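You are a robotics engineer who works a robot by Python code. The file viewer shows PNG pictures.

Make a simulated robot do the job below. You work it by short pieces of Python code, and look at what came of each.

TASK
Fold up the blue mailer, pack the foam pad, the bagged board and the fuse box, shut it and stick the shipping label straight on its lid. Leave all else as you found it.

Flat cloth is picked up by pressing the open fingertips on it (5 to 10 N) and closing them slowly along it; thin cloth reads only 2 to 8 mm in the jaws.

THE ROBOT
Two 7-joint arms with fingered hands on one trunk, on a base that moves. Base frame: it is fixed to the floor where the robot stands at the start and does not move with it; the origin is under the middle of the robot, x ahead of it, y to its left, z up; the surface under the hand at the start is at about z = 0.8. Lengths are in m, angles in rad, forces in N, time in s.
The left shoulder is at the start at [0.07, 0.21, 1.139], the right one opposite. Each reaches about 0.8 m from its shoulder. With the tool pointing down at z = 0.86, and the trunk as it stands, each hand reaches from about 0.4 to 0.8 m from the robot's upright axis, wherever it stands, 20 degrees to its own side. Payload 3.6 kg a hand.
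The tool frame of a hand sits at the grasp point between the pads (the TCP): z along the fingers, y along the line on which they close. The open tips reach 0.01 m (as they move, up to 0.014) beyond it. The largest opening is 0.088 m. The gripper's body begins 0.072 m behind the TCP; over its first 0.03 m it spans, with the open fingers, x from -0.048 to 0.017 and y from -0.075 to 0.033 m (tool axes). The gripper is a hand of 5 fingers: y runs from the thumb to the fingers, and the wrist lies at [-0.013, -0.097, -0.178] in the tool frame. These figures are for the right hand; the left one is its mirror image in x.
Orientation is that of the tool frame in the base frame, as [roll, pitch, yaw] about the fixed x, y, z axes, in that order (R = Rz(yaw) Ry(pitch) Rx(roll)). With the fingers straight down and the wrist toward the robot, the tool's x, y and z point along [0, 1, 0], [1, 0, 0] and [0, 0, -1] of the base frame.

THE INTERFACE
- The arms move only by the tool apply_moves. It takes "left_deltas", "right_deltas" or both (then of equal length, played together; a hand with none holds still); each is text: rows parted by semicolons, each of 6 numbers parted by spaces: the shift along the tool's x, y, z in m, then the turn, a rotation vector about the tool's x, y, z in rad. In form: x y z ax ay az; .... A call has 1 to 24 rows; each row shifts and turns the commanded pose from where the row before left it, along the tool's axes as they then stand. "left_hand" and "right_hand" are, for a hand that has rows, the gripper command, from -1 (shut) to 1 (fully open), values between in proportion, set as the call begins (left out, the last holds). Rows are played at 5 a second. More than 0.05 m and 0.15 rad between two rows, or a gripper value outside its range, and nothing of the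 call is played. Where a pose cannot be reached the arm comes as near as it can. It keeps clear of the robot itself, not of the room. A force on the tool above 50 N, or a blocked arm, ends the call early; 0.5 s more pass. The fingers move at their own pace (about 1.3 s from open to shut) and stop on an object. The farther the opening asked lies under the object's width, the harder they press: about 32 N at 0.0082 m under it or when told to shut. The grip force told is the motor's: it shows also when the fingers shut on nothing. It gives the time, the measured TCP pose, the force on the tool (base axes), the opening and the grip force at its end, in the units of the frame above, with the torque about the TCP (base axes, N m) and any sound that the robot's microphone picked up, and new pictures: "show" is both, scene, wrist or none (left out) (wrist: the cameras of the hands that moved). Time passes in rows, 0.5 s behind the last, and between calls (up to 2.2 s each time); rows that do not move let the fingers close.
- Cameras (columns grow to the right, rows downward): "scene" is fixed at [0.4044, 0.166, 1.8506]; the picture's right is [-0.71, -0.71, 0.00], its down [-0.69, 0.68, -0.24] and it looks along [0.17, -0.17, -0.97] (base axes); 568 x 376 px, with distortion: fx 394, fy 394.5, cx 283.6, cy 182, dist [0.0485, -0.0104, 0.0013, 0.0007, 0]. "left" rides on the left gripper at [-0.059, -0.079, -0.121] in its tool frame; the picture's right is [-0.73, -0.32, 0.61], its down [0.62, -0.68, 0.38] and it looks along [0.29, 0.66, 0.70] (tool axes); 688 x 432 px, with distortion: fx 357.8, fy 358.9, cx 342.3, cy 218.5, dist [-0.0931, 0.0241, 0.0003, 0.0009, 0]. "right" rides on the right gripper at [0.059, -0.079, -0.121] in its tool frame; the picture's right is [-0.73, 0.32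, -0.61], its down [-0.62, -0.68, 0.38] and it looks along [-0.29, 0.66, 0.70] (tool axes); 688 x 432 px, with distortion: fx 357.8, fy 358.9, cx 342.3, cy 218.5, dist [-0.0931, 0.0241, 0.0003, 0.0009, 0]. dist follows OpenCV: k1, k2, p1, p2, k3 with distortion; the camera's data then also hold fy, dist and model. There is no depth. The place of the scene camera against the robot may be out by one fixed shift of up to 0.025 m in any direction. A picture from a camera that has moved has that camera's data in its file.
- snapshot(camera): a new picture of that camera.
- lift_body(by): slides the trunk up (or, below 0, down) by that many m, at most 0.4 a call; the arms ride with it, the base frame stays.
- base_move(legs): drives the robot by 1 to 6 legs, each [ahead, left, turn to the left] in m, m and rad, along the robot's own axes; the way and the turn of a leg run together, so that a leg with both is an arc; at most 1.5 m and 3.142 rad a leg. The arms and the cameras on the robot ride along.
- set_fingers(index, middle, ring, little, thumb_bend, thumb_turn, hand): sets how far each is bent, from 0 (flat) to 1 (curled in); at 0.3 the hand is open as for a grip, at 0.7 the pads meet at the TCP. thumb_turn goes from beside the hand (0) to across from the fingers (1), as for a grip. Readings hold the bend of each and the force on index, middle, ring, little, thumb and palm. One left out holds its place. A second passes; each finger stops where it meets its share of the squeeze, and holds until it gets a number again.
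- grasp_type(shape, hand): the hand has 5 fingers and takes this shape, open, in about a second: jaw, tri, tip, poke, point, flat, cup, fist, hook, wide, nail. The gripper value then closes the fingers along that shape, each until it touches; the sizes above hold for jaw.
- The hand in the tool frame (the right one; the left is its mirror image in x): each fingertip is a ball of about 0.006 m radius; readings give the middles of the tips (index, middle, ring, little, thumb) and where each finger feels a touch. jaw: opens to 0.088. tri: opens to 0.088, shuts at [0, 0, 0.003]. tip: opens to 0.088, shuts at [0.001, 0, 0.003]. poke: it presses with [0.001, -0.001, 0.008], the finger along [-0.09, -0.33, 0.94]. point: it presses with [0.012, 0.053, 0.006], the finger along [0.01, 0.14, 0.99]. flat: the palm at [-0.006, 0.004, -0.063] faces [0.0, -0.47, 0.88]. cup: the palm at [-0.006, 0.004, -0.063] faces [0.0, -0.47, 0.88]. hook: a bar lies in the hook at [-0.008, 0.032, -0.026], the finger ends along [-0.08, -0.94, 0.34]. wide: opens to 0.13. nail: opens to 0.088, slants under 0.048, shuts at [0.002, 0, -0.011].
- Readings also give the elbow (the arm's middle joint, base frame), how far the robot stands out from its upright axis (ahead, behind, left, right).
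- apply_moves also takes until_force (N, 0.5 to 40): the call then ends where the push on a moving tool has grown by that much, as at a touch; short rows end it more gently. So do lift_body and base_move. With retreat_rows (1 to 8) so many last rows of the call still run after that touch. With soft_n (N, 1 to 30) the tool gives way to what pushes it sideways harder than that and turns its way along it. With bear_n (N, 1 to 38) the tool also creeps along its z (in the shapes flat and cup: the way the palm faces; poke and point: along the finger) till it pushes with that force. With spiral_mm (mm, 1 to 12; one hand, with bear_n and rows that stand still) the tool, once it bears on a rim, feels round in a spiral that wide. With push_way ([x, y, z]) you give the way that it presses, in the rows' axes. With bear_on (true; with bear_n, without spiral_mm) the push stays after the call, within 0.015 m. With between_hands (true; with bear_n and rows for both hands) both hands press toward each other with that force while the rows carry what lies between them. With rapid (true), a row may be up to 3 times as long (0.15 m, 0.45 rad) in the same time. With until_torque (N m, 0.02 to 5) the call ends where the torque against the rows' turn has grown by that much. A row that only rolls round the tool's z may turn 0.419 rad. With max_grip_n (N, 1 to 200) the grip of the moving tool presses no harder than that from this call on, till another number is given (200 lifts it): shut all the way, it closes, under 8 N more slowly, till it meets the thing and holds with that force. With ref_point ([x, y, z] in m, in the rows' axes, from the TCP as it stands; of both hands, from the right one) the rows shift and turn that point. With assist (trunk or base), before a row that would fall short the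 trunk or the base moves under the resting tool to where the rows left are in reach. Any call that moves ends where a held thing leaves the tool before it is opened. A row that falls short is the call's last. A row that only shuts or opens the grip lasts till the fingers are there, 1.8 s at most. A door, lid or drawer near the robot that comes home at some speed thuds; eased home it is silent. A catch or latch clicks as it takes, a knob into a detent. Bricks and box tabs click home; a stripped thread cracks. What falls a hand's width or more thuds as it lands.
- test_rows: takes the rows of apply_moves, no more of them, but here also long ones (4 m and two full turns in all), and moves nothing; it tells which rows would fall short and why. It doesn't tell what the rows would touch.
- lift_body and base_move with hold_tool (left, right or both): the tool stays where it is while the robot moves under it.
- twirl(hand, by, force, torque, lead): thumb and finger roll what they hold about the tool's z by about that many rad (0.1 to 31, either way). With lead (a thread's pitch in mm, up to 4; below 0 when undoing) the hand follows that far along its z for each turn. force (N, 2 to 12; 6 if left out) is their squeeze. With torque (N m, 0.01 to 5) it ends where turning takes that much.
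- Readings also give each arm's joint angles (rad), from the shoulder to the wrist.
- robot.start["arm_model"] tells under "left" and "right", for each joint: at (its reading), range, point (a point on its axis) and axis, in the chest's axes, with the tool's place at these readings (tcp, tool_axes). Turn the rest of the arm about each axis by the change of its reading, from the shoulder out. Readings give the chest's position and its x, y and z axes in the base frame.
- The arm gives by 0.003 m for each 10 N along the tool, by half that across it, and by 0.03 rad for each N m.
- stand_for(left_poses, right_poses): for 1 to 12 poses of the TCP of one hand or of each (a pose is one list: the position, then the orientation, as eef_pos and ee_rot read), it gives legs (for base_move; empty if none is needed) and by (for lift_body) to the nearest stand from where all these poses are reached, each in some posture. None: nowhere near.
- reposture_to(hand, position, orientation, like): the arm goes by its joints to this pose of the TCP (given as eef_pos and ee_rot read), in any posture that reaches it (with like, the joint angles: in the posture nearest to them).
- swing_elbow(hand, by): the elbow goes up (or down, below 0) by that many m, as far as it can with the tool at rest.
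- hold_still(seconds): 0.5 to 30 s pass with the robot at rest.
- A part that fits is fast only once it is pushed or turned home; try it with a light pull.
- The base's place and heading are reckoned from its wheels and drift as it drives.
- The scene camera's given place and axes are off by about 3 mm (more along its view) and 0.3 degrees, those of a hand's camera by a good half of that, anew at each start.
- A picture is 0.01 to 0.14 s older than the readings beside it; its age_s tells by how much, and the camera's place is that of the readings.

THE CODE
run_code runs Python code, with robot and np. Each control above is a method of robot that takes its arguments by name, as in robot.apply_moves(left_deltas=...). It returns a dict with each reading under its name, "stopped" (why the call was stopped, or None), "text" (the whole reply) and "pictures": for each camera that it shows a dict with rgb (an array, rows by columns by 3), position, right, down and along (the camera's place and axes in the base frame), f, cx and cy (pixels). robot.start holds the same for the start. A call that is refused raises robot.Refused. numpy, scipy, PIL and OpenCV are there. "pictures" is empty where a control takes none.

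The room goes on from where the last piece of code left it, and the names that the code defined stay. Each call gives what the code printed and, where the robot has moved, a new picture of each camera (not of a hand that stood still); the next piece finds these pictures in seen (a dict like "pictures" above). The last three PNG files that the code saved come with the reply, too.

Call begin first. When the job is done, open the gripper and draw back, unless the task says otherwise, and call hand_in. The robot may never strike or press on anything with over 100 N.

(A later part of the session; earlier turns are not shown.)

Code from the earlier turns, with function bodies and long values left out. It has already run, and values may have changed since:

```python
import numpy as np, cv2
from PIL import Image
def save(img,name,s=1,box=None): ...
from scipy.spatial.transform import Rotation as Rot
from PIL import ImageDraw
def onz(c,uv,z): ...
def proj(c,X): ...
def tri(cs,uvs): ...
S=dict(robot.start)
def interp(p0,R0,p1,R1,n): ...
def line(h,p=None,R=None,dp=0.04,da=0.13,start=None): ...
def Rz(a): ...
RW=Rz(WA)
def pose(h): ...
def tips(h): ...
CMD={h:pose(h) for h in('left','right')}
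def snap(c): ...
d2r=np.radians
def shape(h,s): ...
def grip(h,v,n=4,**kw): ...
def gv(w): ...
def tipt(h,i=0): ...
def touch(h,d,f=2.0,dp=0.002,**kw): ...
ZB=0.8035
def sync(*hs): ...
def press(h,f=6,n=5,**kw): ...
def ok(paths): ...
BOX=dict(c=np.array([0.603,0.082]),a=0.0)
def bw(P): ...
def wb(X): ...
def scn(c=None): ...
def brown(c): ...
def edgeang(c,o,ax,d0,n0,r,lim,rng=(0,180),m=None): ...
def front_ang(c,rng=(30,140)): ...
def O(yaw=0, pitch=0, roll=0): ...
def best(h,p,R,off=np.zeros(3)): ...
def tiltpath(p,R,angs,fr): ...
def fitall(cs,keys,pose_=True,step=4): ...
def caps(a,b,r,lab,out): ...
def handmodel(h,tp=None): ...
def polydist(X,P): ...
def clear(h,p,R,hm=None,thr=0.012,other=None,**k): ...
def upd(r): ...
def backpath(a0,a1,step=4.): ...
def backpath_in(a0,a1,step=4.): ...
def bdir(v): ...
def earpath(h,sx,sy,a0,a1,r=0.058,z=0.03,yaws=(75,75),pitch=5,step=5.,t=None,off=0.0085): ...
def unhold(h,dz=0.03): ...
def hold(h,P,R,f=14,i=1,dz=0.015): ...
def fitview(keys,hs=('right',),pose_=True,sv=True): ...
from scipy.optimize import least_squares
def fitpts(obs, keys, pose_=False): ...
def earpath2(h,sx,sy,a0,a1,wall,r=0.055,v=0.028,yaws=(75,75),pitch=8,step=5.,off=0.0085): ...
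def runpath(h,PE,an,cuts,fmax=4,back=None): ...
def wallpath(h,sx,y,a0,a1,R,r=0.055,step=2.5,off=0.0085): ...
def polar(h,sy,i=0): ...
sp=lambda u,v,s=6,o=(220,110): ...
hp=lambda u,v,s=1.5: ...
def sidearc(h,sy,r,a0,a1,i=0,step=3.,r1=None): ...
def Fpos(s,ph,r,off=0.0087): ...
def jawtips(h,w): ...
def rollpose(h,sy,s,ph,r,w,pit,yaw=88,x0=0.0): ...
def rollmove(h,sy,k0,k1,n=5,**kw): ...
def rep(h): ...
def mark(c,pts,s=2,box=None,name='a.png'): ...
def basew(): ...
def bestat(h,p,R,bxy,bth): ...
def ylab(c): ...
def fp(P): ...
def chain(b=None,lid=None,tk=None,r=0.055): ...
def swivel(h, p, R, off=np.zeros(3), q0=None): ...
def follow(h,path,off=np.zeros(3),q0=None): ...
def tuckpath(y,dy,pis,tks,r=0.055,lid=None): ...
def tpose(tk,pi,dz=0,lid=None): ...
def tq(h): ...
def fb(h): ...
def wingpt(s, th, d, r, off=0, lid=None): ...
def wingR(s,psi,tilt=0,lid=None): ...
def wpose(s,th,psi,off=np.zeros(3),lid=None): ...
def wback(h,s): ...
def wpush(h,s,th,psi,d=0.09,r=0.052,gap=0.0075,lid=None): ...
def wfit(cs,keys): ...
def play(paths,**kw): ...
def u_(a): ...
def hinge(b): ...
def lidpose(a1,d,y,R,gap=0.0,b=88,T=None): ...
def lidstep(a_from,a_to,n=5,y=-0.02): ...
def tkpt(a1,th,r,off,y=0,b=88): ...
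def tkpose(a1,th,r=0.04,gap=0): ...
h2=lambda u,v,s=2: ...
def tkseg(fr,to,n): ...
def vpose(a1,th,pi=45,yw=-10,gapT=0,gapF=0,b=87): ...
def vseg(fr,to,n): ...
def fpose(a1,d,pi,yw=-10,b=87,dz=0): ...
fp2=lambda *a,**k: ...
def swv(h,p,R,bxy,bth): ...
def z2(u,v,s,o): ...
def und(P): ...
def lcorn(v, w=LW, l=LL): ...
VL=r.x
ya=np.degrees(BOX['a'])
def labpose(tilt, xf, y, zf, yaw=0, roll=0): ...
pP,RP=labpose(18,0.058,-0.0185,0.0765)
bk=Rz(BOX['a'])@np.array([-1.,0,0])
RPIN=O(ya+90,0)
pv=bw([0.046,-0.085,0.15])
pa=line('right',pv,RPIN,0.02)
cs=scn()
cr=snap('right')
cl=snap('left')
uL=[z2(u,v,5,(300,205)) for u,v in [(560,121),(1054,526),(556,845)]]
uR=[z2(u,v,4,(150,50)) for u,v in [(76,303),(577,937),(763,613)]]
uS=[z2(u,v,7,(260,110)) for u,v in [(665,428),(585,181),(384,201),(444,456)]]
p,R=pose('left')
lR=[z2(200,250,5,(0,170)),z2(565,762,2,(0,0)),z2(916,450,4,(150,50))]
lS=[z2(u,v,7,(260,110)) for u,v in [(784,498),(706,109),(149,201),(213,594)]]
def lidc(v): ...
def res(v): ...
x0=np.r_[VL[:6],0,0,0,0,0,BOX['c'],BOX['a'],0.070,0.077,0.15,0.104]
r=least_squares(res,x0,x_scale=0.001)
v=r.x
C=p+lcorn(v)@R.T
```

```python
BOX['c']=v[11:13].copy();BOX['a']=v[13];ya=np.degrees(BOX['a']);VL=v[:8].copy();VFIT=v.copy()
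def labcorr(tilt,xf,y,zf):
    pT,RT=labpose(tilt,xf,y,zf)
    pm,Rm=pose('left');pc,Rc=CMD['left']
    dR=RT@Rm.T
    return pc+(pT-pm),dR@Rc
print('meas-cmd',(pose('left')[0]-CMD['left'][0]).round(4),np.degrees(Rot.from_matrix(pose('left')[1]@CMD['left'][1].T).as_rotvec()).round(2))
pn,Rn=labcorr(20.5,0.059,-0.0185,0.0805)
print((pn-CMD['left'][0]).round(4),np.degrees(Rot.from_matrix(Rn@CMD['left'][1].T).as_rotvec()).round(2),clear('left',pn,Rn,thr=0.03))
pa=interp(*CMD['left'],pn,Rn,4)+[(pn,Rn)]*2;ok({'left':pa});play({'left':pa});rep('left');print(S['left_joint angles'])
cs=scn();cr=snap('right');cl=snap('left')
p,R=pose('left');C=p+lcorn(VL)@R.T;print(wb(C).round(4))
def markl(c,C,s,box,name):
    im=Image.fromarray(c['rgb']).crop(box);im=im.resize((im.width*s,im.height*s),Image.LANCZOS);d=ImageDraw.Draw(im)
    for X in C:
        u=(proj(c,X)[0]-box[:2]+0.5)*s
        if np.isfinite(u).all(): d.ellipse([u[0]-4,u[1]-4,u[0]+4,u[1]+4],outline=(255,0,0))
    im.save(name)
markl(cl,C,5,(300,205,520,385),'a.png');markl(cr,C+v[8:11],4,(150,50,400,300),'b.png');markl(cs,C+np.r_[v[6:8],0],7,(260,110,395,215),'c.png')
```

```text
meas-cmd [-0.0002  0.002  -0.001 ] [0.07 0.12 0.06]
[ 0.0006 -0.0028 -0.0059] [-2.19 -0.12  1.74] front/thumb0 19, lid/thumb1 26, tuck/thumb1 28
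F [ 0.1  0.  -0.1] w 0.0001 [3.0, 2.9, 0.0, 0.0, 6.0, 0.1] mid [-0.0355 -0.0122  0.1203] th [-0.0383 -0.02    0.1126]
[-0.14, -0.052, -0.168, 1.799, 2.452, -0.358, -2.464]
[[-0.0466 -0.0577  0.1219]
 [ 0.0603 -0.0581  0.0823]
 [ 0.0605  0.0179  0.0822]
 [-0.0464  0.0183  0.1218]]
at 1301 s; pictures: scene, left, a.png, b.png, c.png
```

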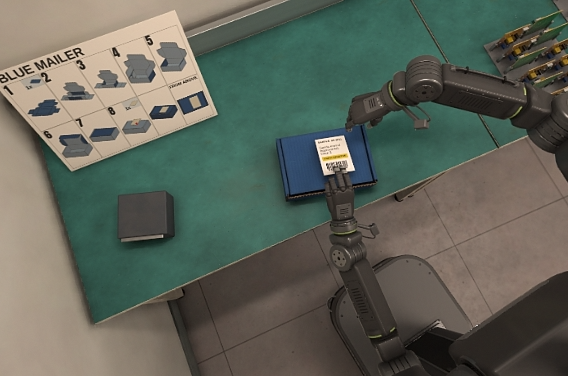

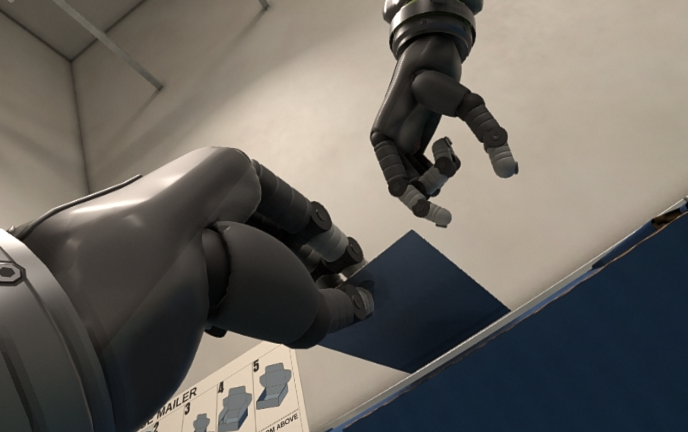

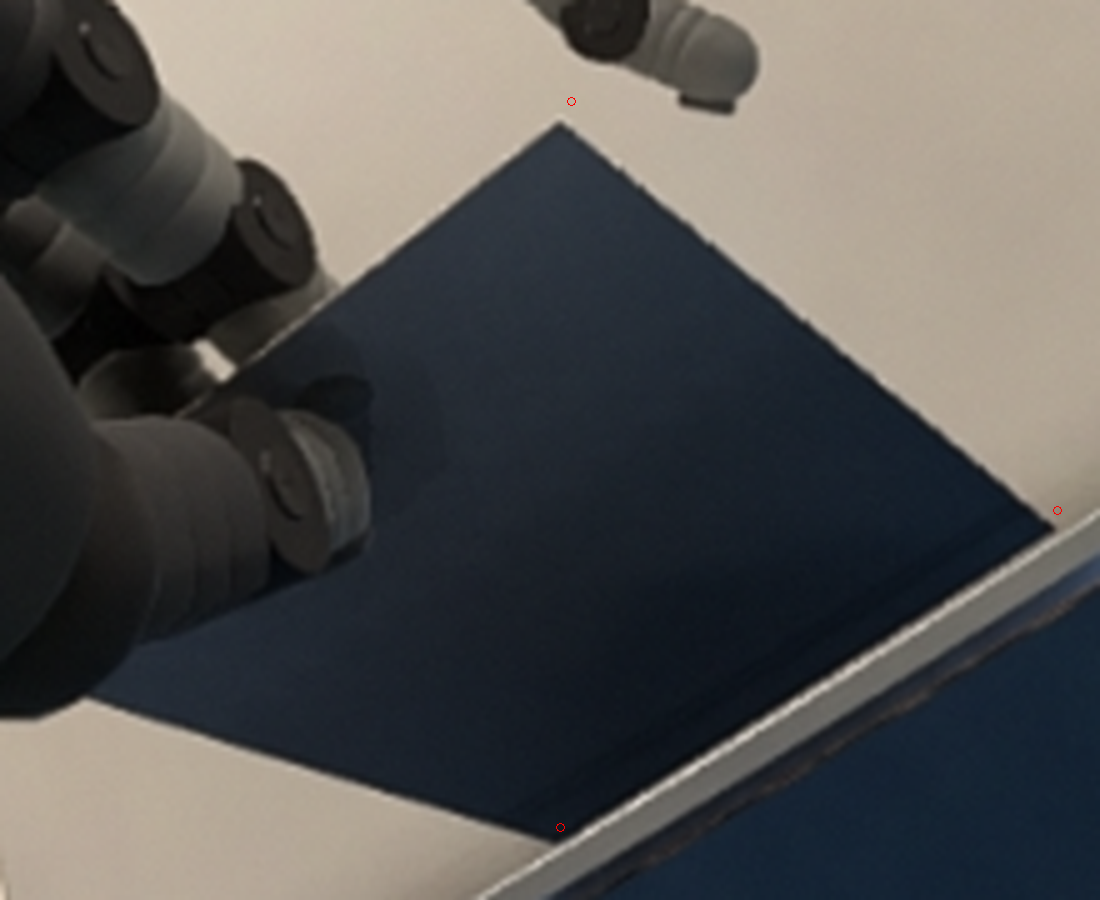

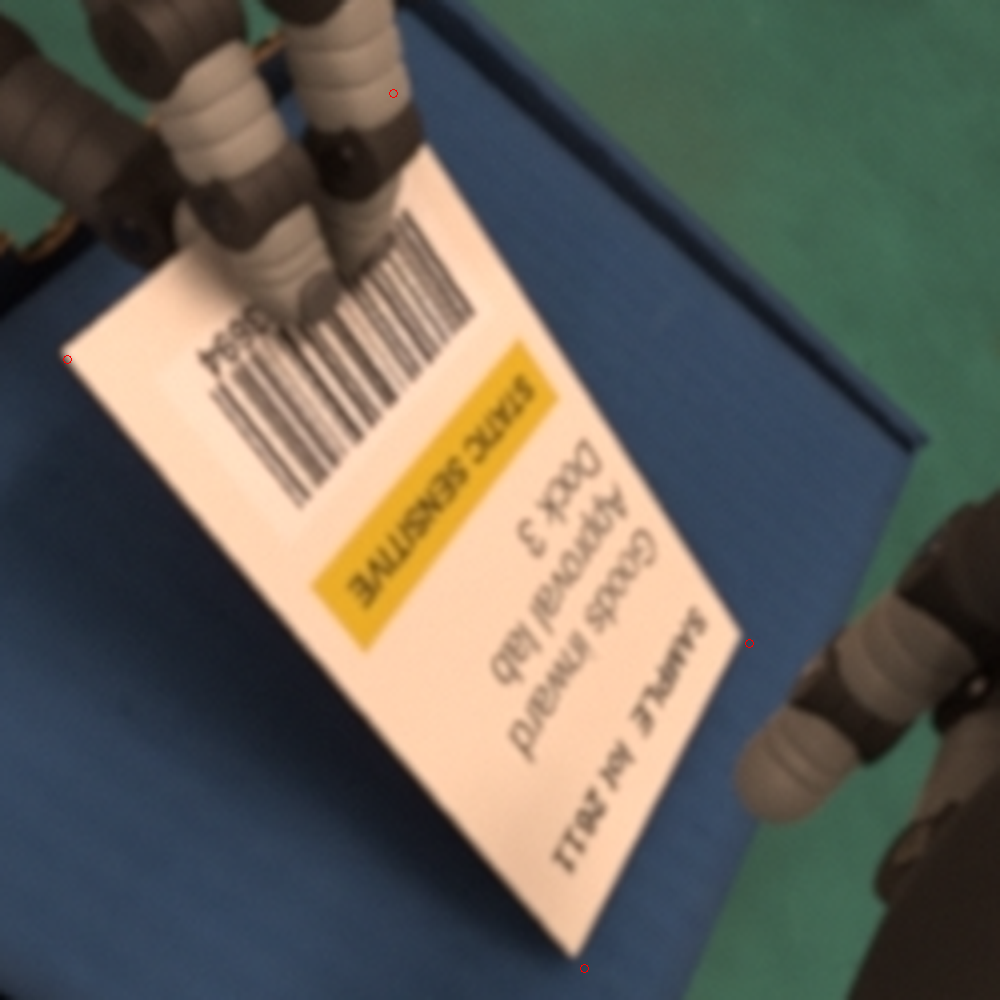

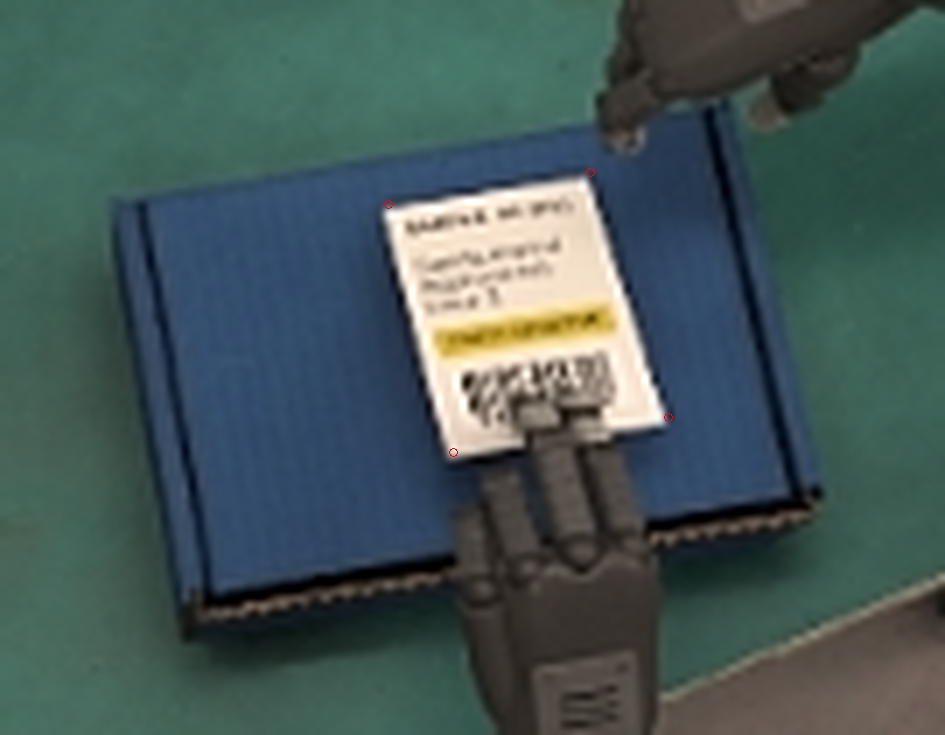

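```python
pc,Rc=CMD['left'];fw=-bk
p1=pc-[0,0,0.005]
pa=interp(pc,Rc,p1,Rc,4)
Lp=0.106
for t in (19.5,18.5,17.5,16.5,16):
    pa.append((p1-fw*Lp*(np.cos(d2r(t))-np.cos(d2r(20.5)))+np.array([0,0,Lp*(np.sin(d2r(t))-np.sin(d2r(20.5)))]),Rc))
pa+=[pa[-1]]*2
print(wb(pa[-1][0]),clear('left',*pa[-1],thr=0.03))
ok({'left':pa});r=play({'left':pa},until_force=4);print(r['stopped']);rep('left');print(S['left_joint angles'])
cs=scn();cr=snap('right');cl=snap('left')
save(cl['rgb'],'a.png',4,(300,205,560,400));save(cr['rgb'],'b.png',4,(150,70,400,320));save(cs['rgb'],'c.png',7,(260,110,395,215))
```

```text
[-0.0421 -0.0212  0.1053] front/thumb0 8, lid/thumb1 13, tuck/thumb1 15
None
F [-0.2  0.9 -0.7] w 0.0001 [3.2, 3.2, 0.0, 0.0, 6.3, 0.1] mid [-0.0388 -0.0121  0.1063] th [-0.0415 -0.0199  0.0986]
[-0.145, -0.04, -0.175, 1.763, 2.546, -0.387, -2.555]
at 1303 s; pictures: scene, left, a.png, b.png, c.png
```

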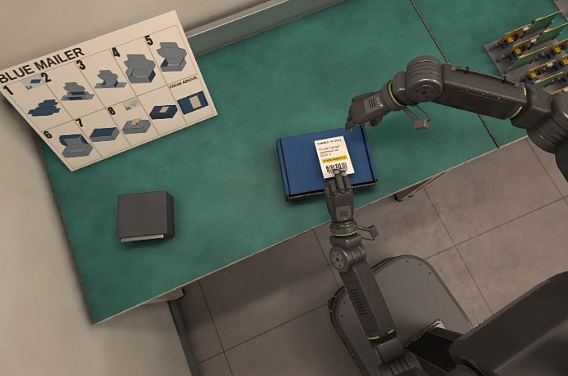

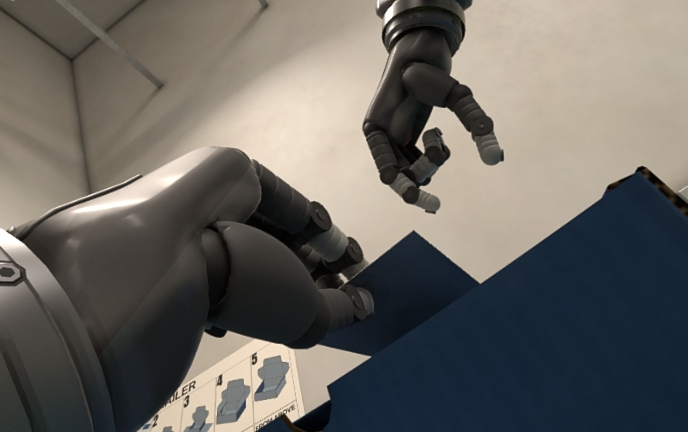

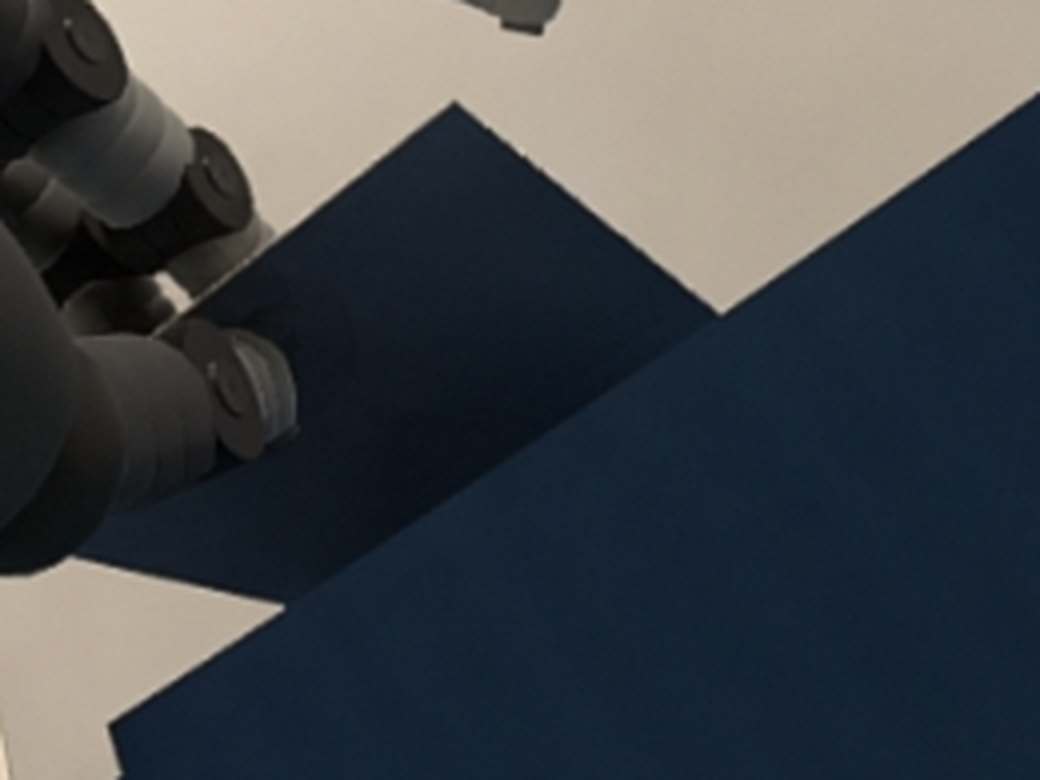

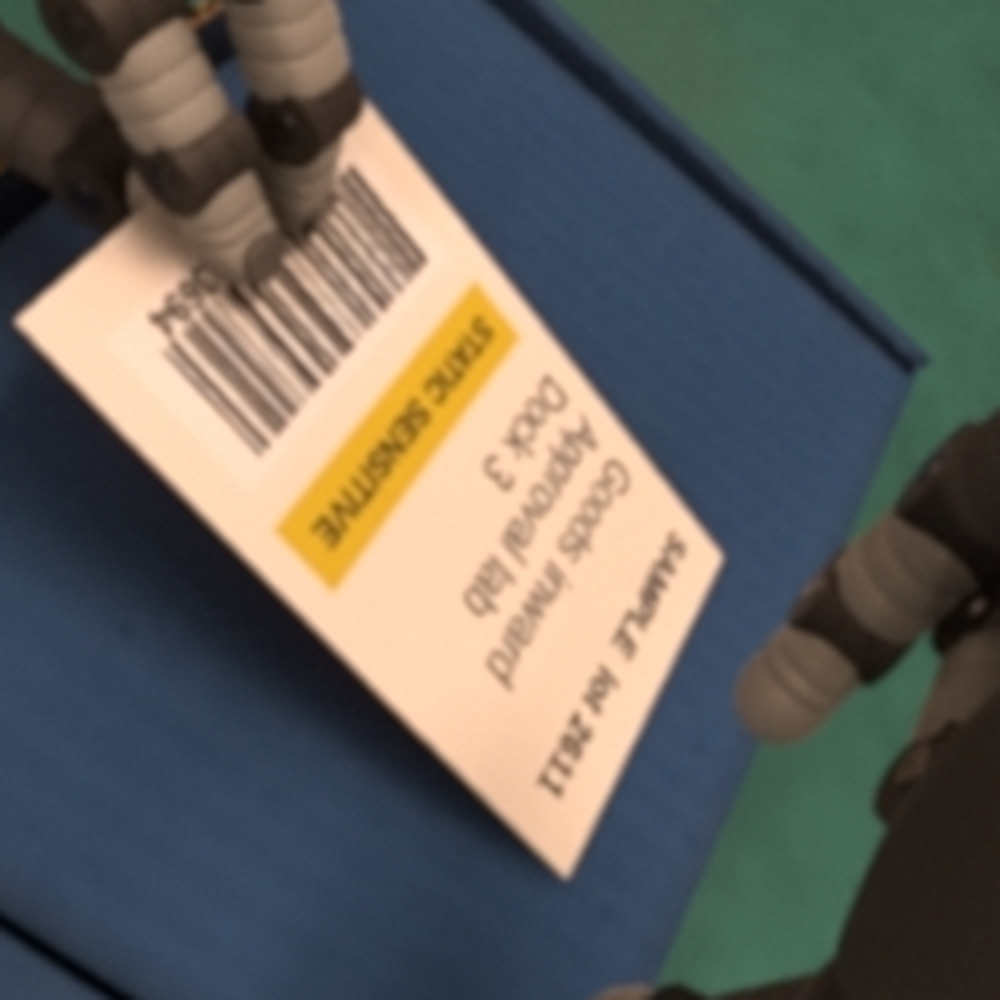

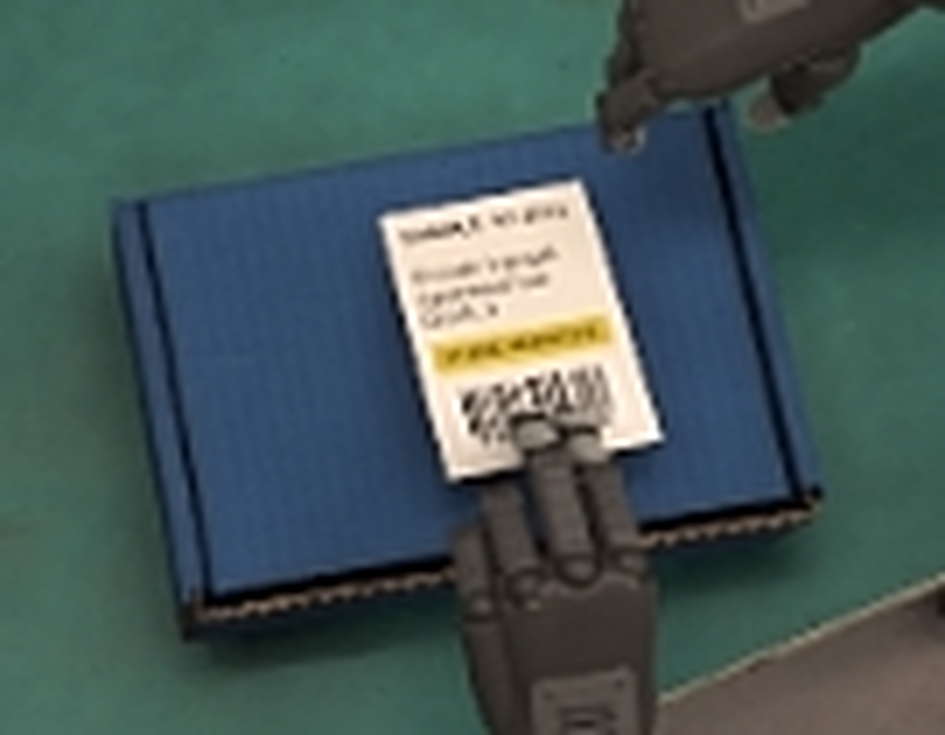

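```python
so=np.r_[VFIT[6:8],0];ro=VFIT[8:11]
uR=[z2(u,v,4,(150,70)) for u,v in [(12,321),(568,882),(726,555)]]
uS=[z2(u,v,7,(260,110)) for u,v in [(665,439),(580,180),(379,215),(449,483)]]
print('R far',wb(onz(cr,uR[1:],ZB+0.0757+ro[2])-ro).round(4))
print('S far',wb(onz(cs,uS[1:3],ZB+0.0757)-so).round(4))
cs_=dict(cs);cs_['position']=cs['position']-so;cr_=dict(cr);cr_['position']=cr['position']-ro
for a,b in zip(uR,uS):
    X=tri([cr_,cs_],[a,b]);X=X[0] if isinstance(X,tuple) else X;print(wb(X).round(4))
print('S near',wb(onz(cs_,[uS[0],uS[3]],ZB+0.107)).round(4))
```

```text
R far [[ 0.0598 -0.0552  0.0757]
 [ 0.0578  0.0217  0.0757]]
S far [[ 0.0605 -0.055   0.0757]
 [ 0.0594  0.0214  0.0757]]
[-0.0505 -0.058   0.1079]
[ 0.0602 -0.055   0.0755]
[0.0584 0.0215 0.0761]
S near [[-0.0503 -0.0582  0.107 ]
 [-0.0534  0.0199  0.107 ]]
at 1303 s; pictures: none, as the robot has not moved
```

```python
pc,Rc=CMD['left'];F=bw([0.0593,-0.0168,0.0757]);M=Rz(d2r(-1.3))
pn=F+M@(pc-F)+Rz(BOX['a'])@[0,-0.0007,0];Rn=M@Rc
pa=interp(pc,Rc,pn,Rn,4)+[(pn,Rn)]*2;ok({'left':pa});r=play({'left':pa},until_force=4);print(r['stopped']);rep('left');print(S['left_joint angles'])
cs=scn();cr2=snap('right')
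print(np.round(cr2['position']-cr['position'],4))
save(cr2['rgb'],'b.png',4,(140,70,390,320));save(cs['rgb'],'c.png',7,(260,110,395,215))
```

```text
None
F [ 0.1  0.  -0.3] w 0.0001 [3.1, 3.3, 0.0, 0.0, 6.3, 0.0] mid [-0.0397 -0.0099  0.1069] th [-0.0426 -0.0177  0.0992]
[-0.138, -0.026, -0.169, 1.761, 2.51, -0.394, -2.499]
[-0.0001 -0.0001  0.    ]
at 1304 s; pictures: scene, b.png, c.png
```

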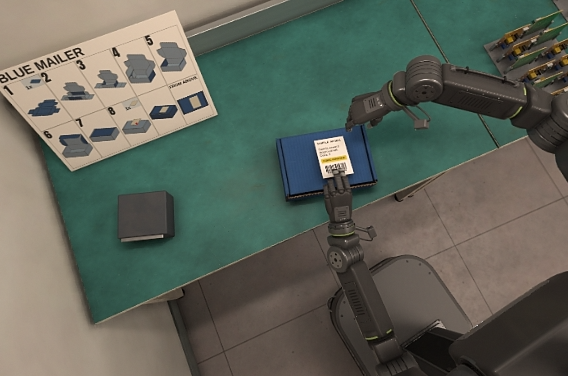

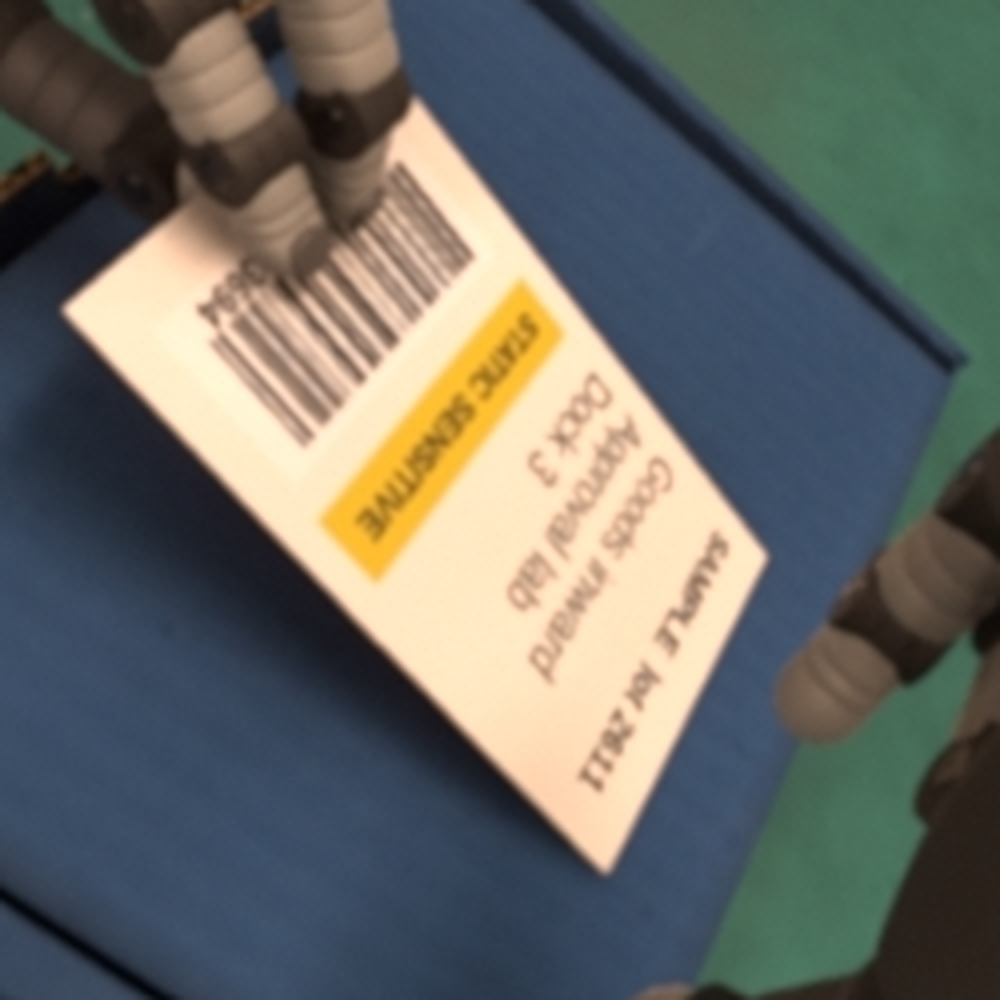

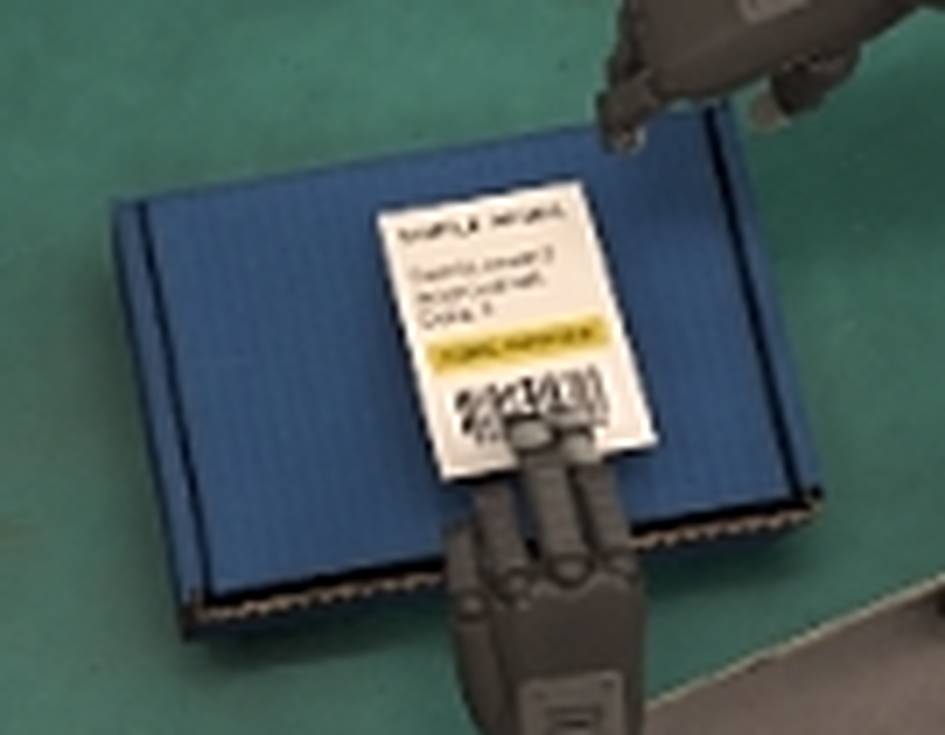

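```python
uR=[z2(u,v,4,(140,70)) for u,v in [(60,310),(608,877),(771,556)]]
uS=[z2(u,v,7,(260,110)) for u,v in [(658,443),(579,182),(376,213),(442,482)]]
cs_=dict(cs);cs_['position']=cs['position']-so;cr_=dict(cr2);cr_['position']=cr2['position']-ro
for a,b in zip(uR,uS):
    X=tri([cr_,cs_],[a,b]);X=X[0] if isinstance(X,tuple) else X;print(wb(X).round(4))
print('S near',wb(onz(cs_,[uS[0],uS[3]],ZB+0.1075)).round(4))
ph=bw([0.049,-0.0165,0.105])
print(clear('right',ph,RPIN,thr=0.02),'|',clear('right',ph-[0,0,0.02],RPIN,thr=0.005))
pa=line('right',bw([0.049,-0.0165,0.135]),RPIN,0.015);pa+=interp(*pa[-1],ph,RPIN,4)+[(ph,RPIN)]
ok({'right':pa});r=play({'right':pa});rep('right');print(wb(tips('right')).round(4))
```

```text
[-0.0512 -0.0554  0.1069]
[ 0.0596 -0.0545  0.0756]
[0.0596 0.0224 0.0757]
S near [[-0.0515 -0.0553  0.1075]
 [-0.0528  0.0223  0.1075]]
lid/thumb2 20 | lid/thumb2 -0
F [ 0.6  0.3 -0.1] w 0.0349 [0.0, 0.0, 0.1, 0.1, 0.0, 0.0] mid [ 0.0568 -0.0185  0.1458] th [ 0.0497 -0.0396  0.1028]
[[ 0.0494  0.0069  0.1031]
 [ 0.0568 -0.0185  0.1458]
 [ 0.0711 -0.0213  0.1519]
 [ 0.08   -0.0225  0.1578]
 [ 0.0497 -0.0396  0.1028]]
at 1307 s; pictures: scene, right
```

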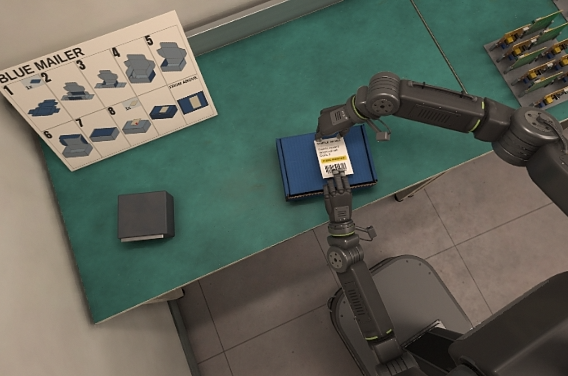

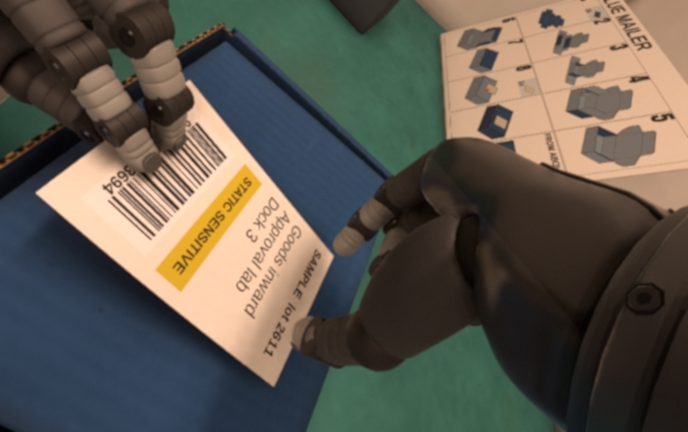

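```python
r=touch('right',[0,0,-0.026],2.5,0.0015);print(r['stopped']);rep('right');print(wb(tips('right'))[[0,4]].round(4))
r=press('right',4,5);print(r['stopped']);rep('right');rep('left');print(wb(tips('right'))[[0,4]].round(4))
print(S['left_bend'])
cl=snap('left');cr=snap('right');save(cr['rgb'],'a.png',2)
```

```text
>> stopped in row 15 (right hand): the force on the tool changed by as much as was asked; the commanded pose now lies on the row's line, as far along as the tool got
stopped in row 15 (right hand): the force on the tool changed by as much as was asked; the commanded pose now lies on the row's line, as far along as the tool got
F [ 0.6 -0.6  0.4] w 0.0349 [0.3, 0.0, 0.1, 0.1, 0.0, 0.0] mid [ 0.056  -0.0191  0.1278] th [ 0.0488 -0.0401  0.0847]
[[ 0.0486  0.0064  0.0852]
 [ 0.0488 -0.0401  0.0847]]
None
F [ 0.5 -0.4  5. ] w 0.0331 [4.8, 0.0, 0.1, 0.0, 0.0, 0.0] mid [ 0.0573 -0.0188  0.1276] th [ 0.0501 -0.0411  0.085 ]
F [-0.3  1.2  0.8] w 0.0001 [3.2, 3.0, 0.0, 0.0, 6.7, 0.1] mid [-0.04   -0.0099  0.107 ] th [-0.0429 -0.0174  0.0982]
[[ 0.0499  0.0068  0.0838]
 [ 0.0501 -0.0411  0.085 ]]
[0.71, 0.71, 1.0, 1.0, 0.7, 1.0]
at 1311 s; pictures: scene, right, a.png
```

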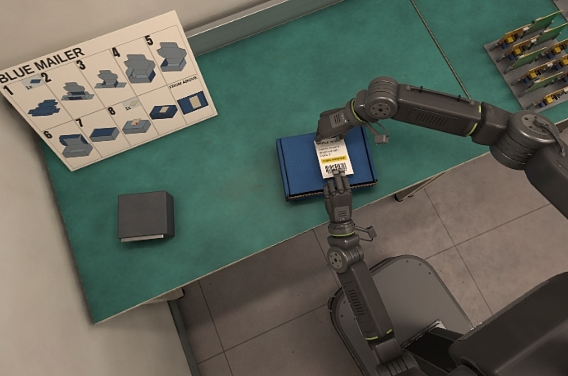

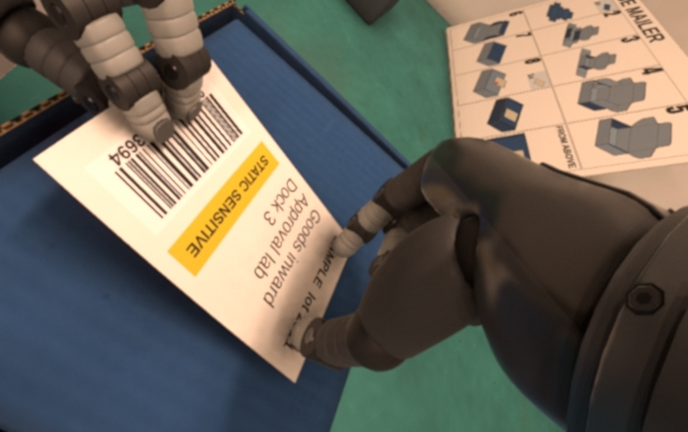

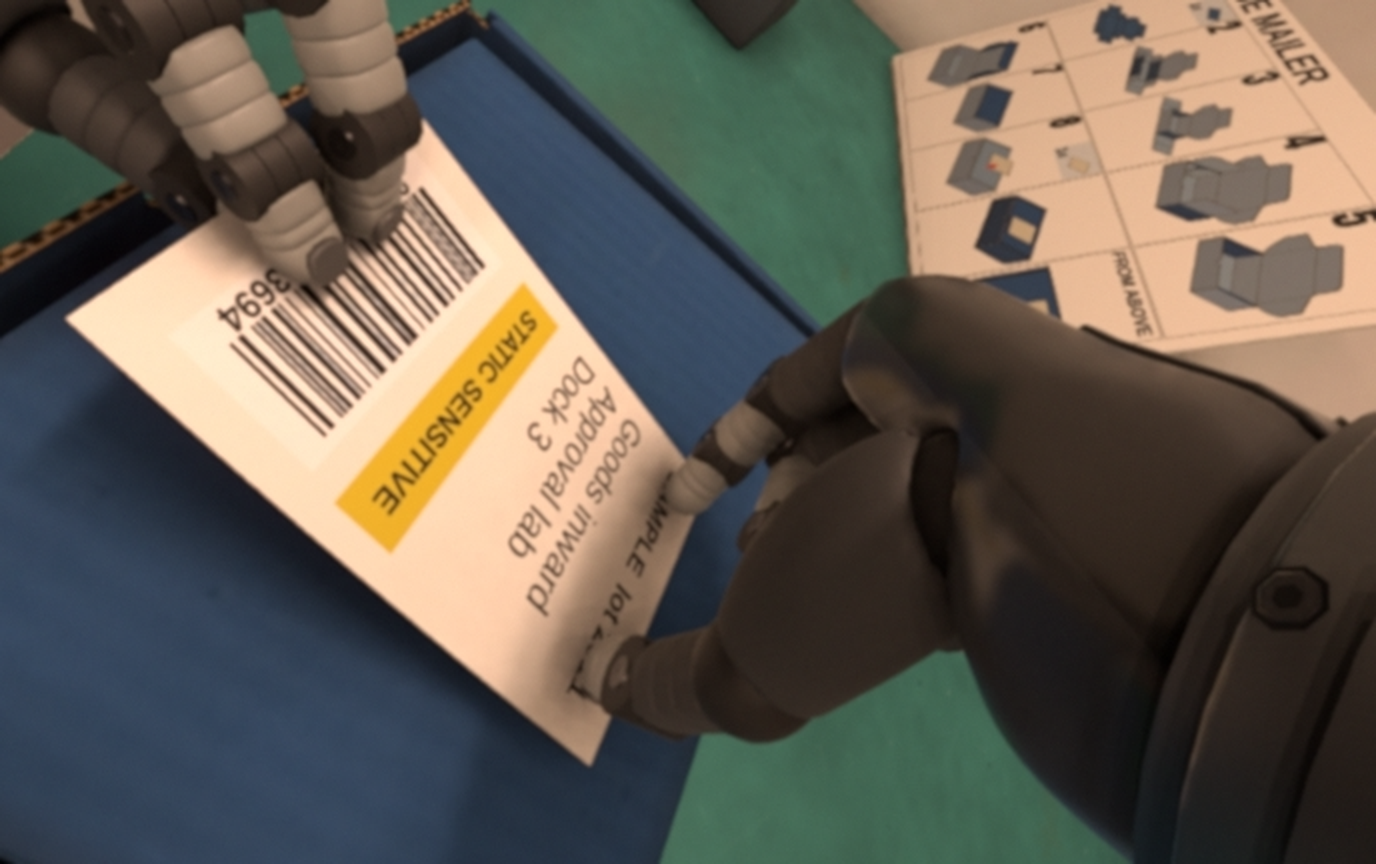

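```python
print((pose('right')[0]-CMD['right'][0]).round(4))
sync('right');pc,Rc=CMD['right'];ti=tipt('right',0);X=pc+Rc@ti
ax=Rz(d2r(ya+90))@[0,-1,0]
pa=[]
for a in (0.5,1,1.5,2,2,2):
    Rn=Rot.from_rotvec(ax*d2r(a)).as_matrix()@Rc;pa.append((X-Rn@ti,Rn))
print(wb(pa[-1][0]+pa[-1][1]@tipt('right',4)).round(4),wb(tips('right'))[4].round(4))
r=play({'right':pa},bear_n=5,bear_on=True);print(r['stopped']);rep('right');rep('left');print(wb(tips('right'))[[0,4]].round(4))
```

```text
[0. 0. 0.]
[ 0.0501 -0.0411  0.0833] [ 0.0501 -0.0411  0.085 ]
None
F [ 0.9 -2.   5. ] w 0.0367 [0.1, 0.0, 0.1, 0.0, 5.2, 0.1] mid [ 0.0567 -0.0196  0.1278] th [ 0.0499 -0.0407  0.0846]
F [-0.3 -0.2  0.4] w 0.0001 [3.1, 3.1, 0.1, 0.0, 6.7, 0.1] mid [-0.0401 -0.0098  0.1069] th [-0.0429 -0.0174  0.0981]
[[ 0.05    0.0082  0.0859]
 [ 0.0499 -0.0407  0.0846]]
at 1313 s; pictures: scene, right
```

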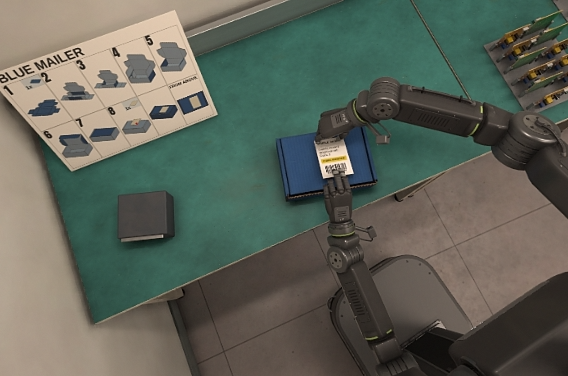

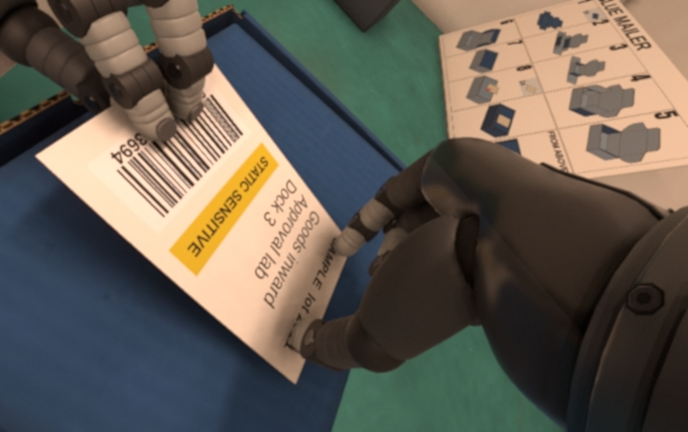

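```python
sync('right');pc,Rc=CMD['right'];ti=tipt('right',4);X=pc+Rc@ti
pa=[]
for a in (-0.35,-0.7,-1,-1,-1,-1):
    Rn=Rot.from_rotvec(ax*d2r(a)).as_matrix()@Rc;pa.append((X-Rn@ti,Rn))
r=play({'right':pa},bear_n=6,bear_on=True);print(r['stopped']);rep('right');rep('left');print(wb(tips('right'))[[0,4]].round(4))
cs=scn();save(cs['rgb'],'c.png',7,(260,110,395,215))
```

```text
None
F [ 1.2 -0.5  5.5] w 0.037 [0.0, 0.0, 0.0, 0.1, 5.3, 0.0] mid [ 0.0571 -0.0194  0.1274] th [ 0.0503 -0.0406  0.0849]
F [ 0.5 -0.5 -0.2] w 0.0001 [3.0, 3.1, 0.0, 0.0, 6.7, 0.0] mid [-0.0401 -0.0098  0.1069] th [-0.0429 -0.0174  0.0981]
[[ 0.0503  0.0079  0.0851]
 [ 0.0503 -0.0406  0.0849]]
at 1314 s; pictures: scene, c.png
```

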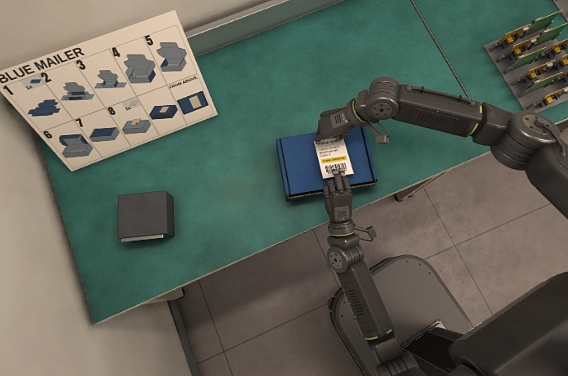

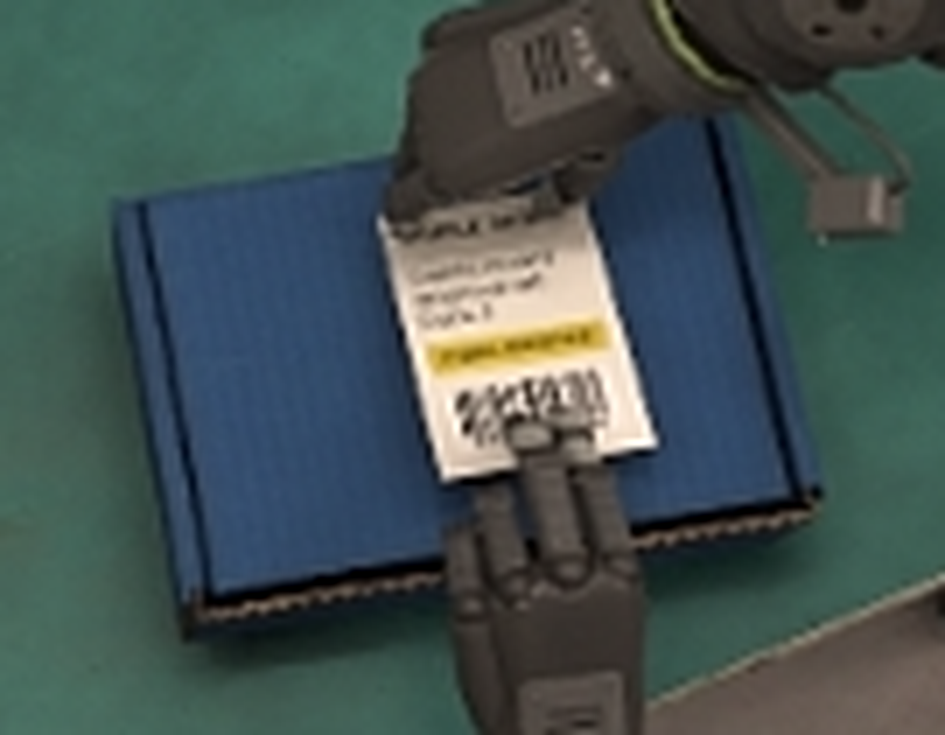

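```python
sync('right');pc,Rc=CMD['right'];ti=tipt('right',4);X=pc+Rc@ti
pa=[]
for a in (-0.3,-0.6,-0.6,-0.6,-0.6):
    Rn=Rot.from_rotvec(ax*d2r(a)).as_matrix()@Rc;pa.append((X-Rn@ti,Rn))
r=play({'right':pa},bear_n=6,bear_on=True);print(r['stopped']);rep('right');print(wb(tips('right'))[[0,4]].round(4))
r=robot.set_fingers(index=0.6,middle=0.6,hand='left');upd(r);print(r['stopped'],S['left_bend']);rep('left');rep('right');print(wb(tips('left')).round(4))
cr=snap('right');save(cr['rgb'],'a.png',2)
```

```text
None
F [ 0.5 -1.   6.5] w 0.037 [0.0, 0.0, 0.1, 0.1, 5.5, 0.1] mid [ 0.0566 -0.0201  0.1262] th [ 0.0497 -0.0419  0.084 ]
[[ 0.0497  0.0066  0.0836]
 [ 0.0497 -0.0419  0.084 ]]
None [0.66, 0.62, 1.0, 1.0, 0.69, 1.0]
F [-0.9  0.3 -0.8] w 0.0051 [0.1, 0.1, 0.1, 0.0, 0.6, 0.0] mid [-0.0365 -0.0099  0.1179] th [-0.0433 -0.0179  0.0978]
F [-0.1 -1.3  6. ] w 0.037 [0.1, 0.0, 0.1, 0.0, 5.3, 0.0] mid [ 0.0566 -0.02    0.1263] th [ 0.0498 -0.0417  0.0841]
[[-0.0379 -0.0252  0.1152]
 [-0.0365 -0.0099  0.1179]
 [-0.0979  0.0036  0.1151]
 [-0.1009  0.0118  0.1168]
 [-0.0433 -0.0179  0.0978]]
at 1317 s; pictures: scene, left, a.png
```

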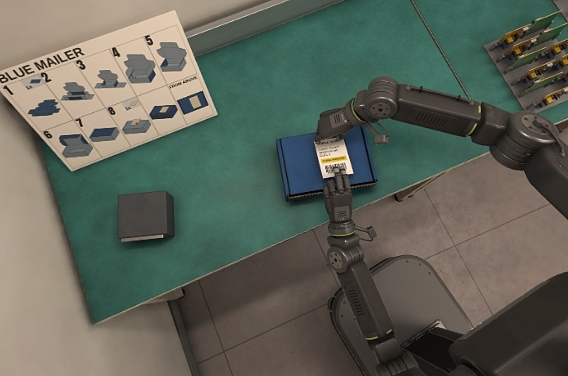

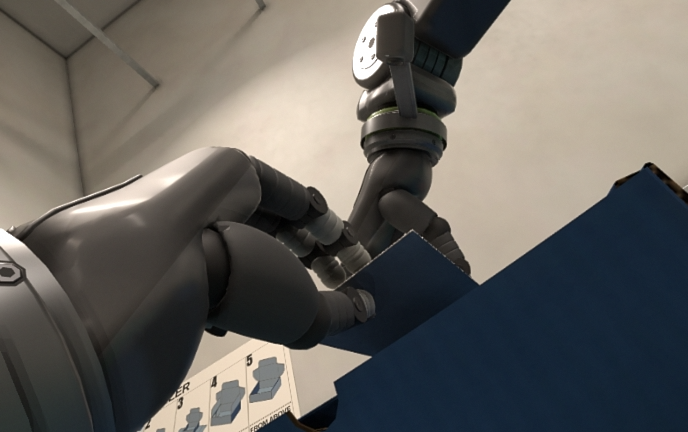

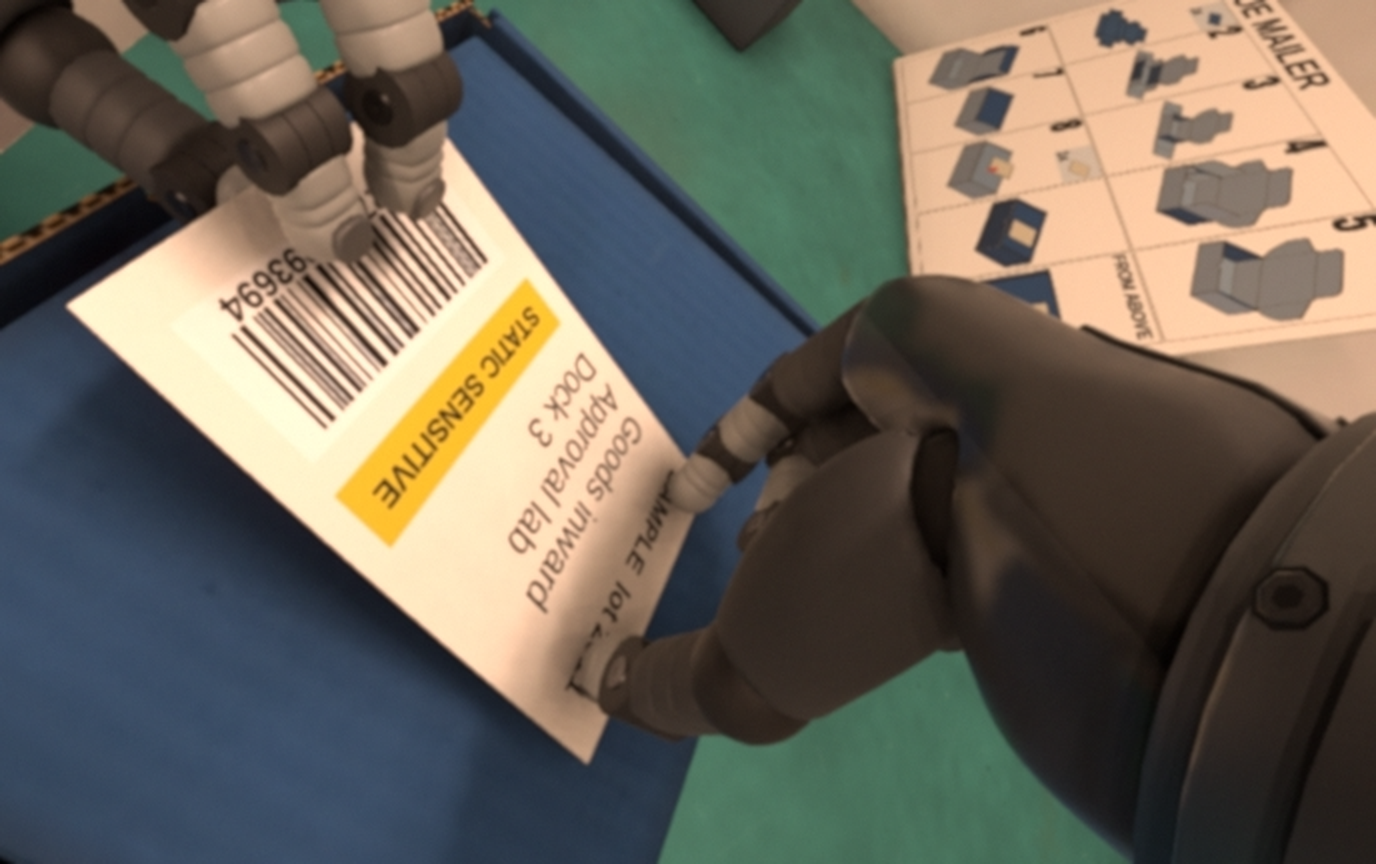

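```python
for k in range(3):
    sync('right');pc,Rc=CMD['right'];ti=tipt('right',4);X=pc+Rc@ti
    pa=[]
    for a in (-0.2,-0.4,-0.4,-0.4):
        Rn=Rot.from_rotvec(ax*d2r(a)).as_matrix()@Rc;pa.append((X-Rn@ti,Rn))
    r=play({'right':pa},bear_n=6,bear_on=True);rep('right')
    if S['right_finger forces'][0]>1.2: break
pc,Rc=CMD['left']
pa=interp(pc,Rc,pc+0.010*bk,Rc,7)
ok({'left':pa+interp(pa[-1][0],Rc,pc+0.06*bk,Rc,6)})
r=play({'left':pa});print(r['stopped']);rep('left');rep('right');print(S['left_joint angles'])
cs=scn();save(cs['rgb'],'c.png',7,(260,110,395,215));cr=snap('right');save(cr['rgb'],'a.png',2)
```

```text
F [-0.8 -1.4  5.9] w 0.037 [1.5, 0.0, 0.1, 0.1, 4.3, 0.1] mid [ 0.0564 -0.02    0.1262] th [ 0.0495 -0.0418  0.0841]
None
F [ 0.1  0.3 -0.9] w 0.0066 [0.0, 0.1, 0.1, 0.0, 0.5, 0.1] mid [-0.0451 -0.0089  0.1193] th [-0.0521 -0.017   0.0974]
F [0.2 0.1 5.3] w 0.0365 [4.0, 0.0, 0.0, 0.0, 1.3, 0.0] mid [ 0.0564 -0.0203  0.1258] th [ 0.0491 -0.0421  0.0838]
[-0.169, -0.019, -0.164, 1.792, 2.505, -0.4, -2.491]
at 1320 s; pictures: scene, left, c.png, a.png
```

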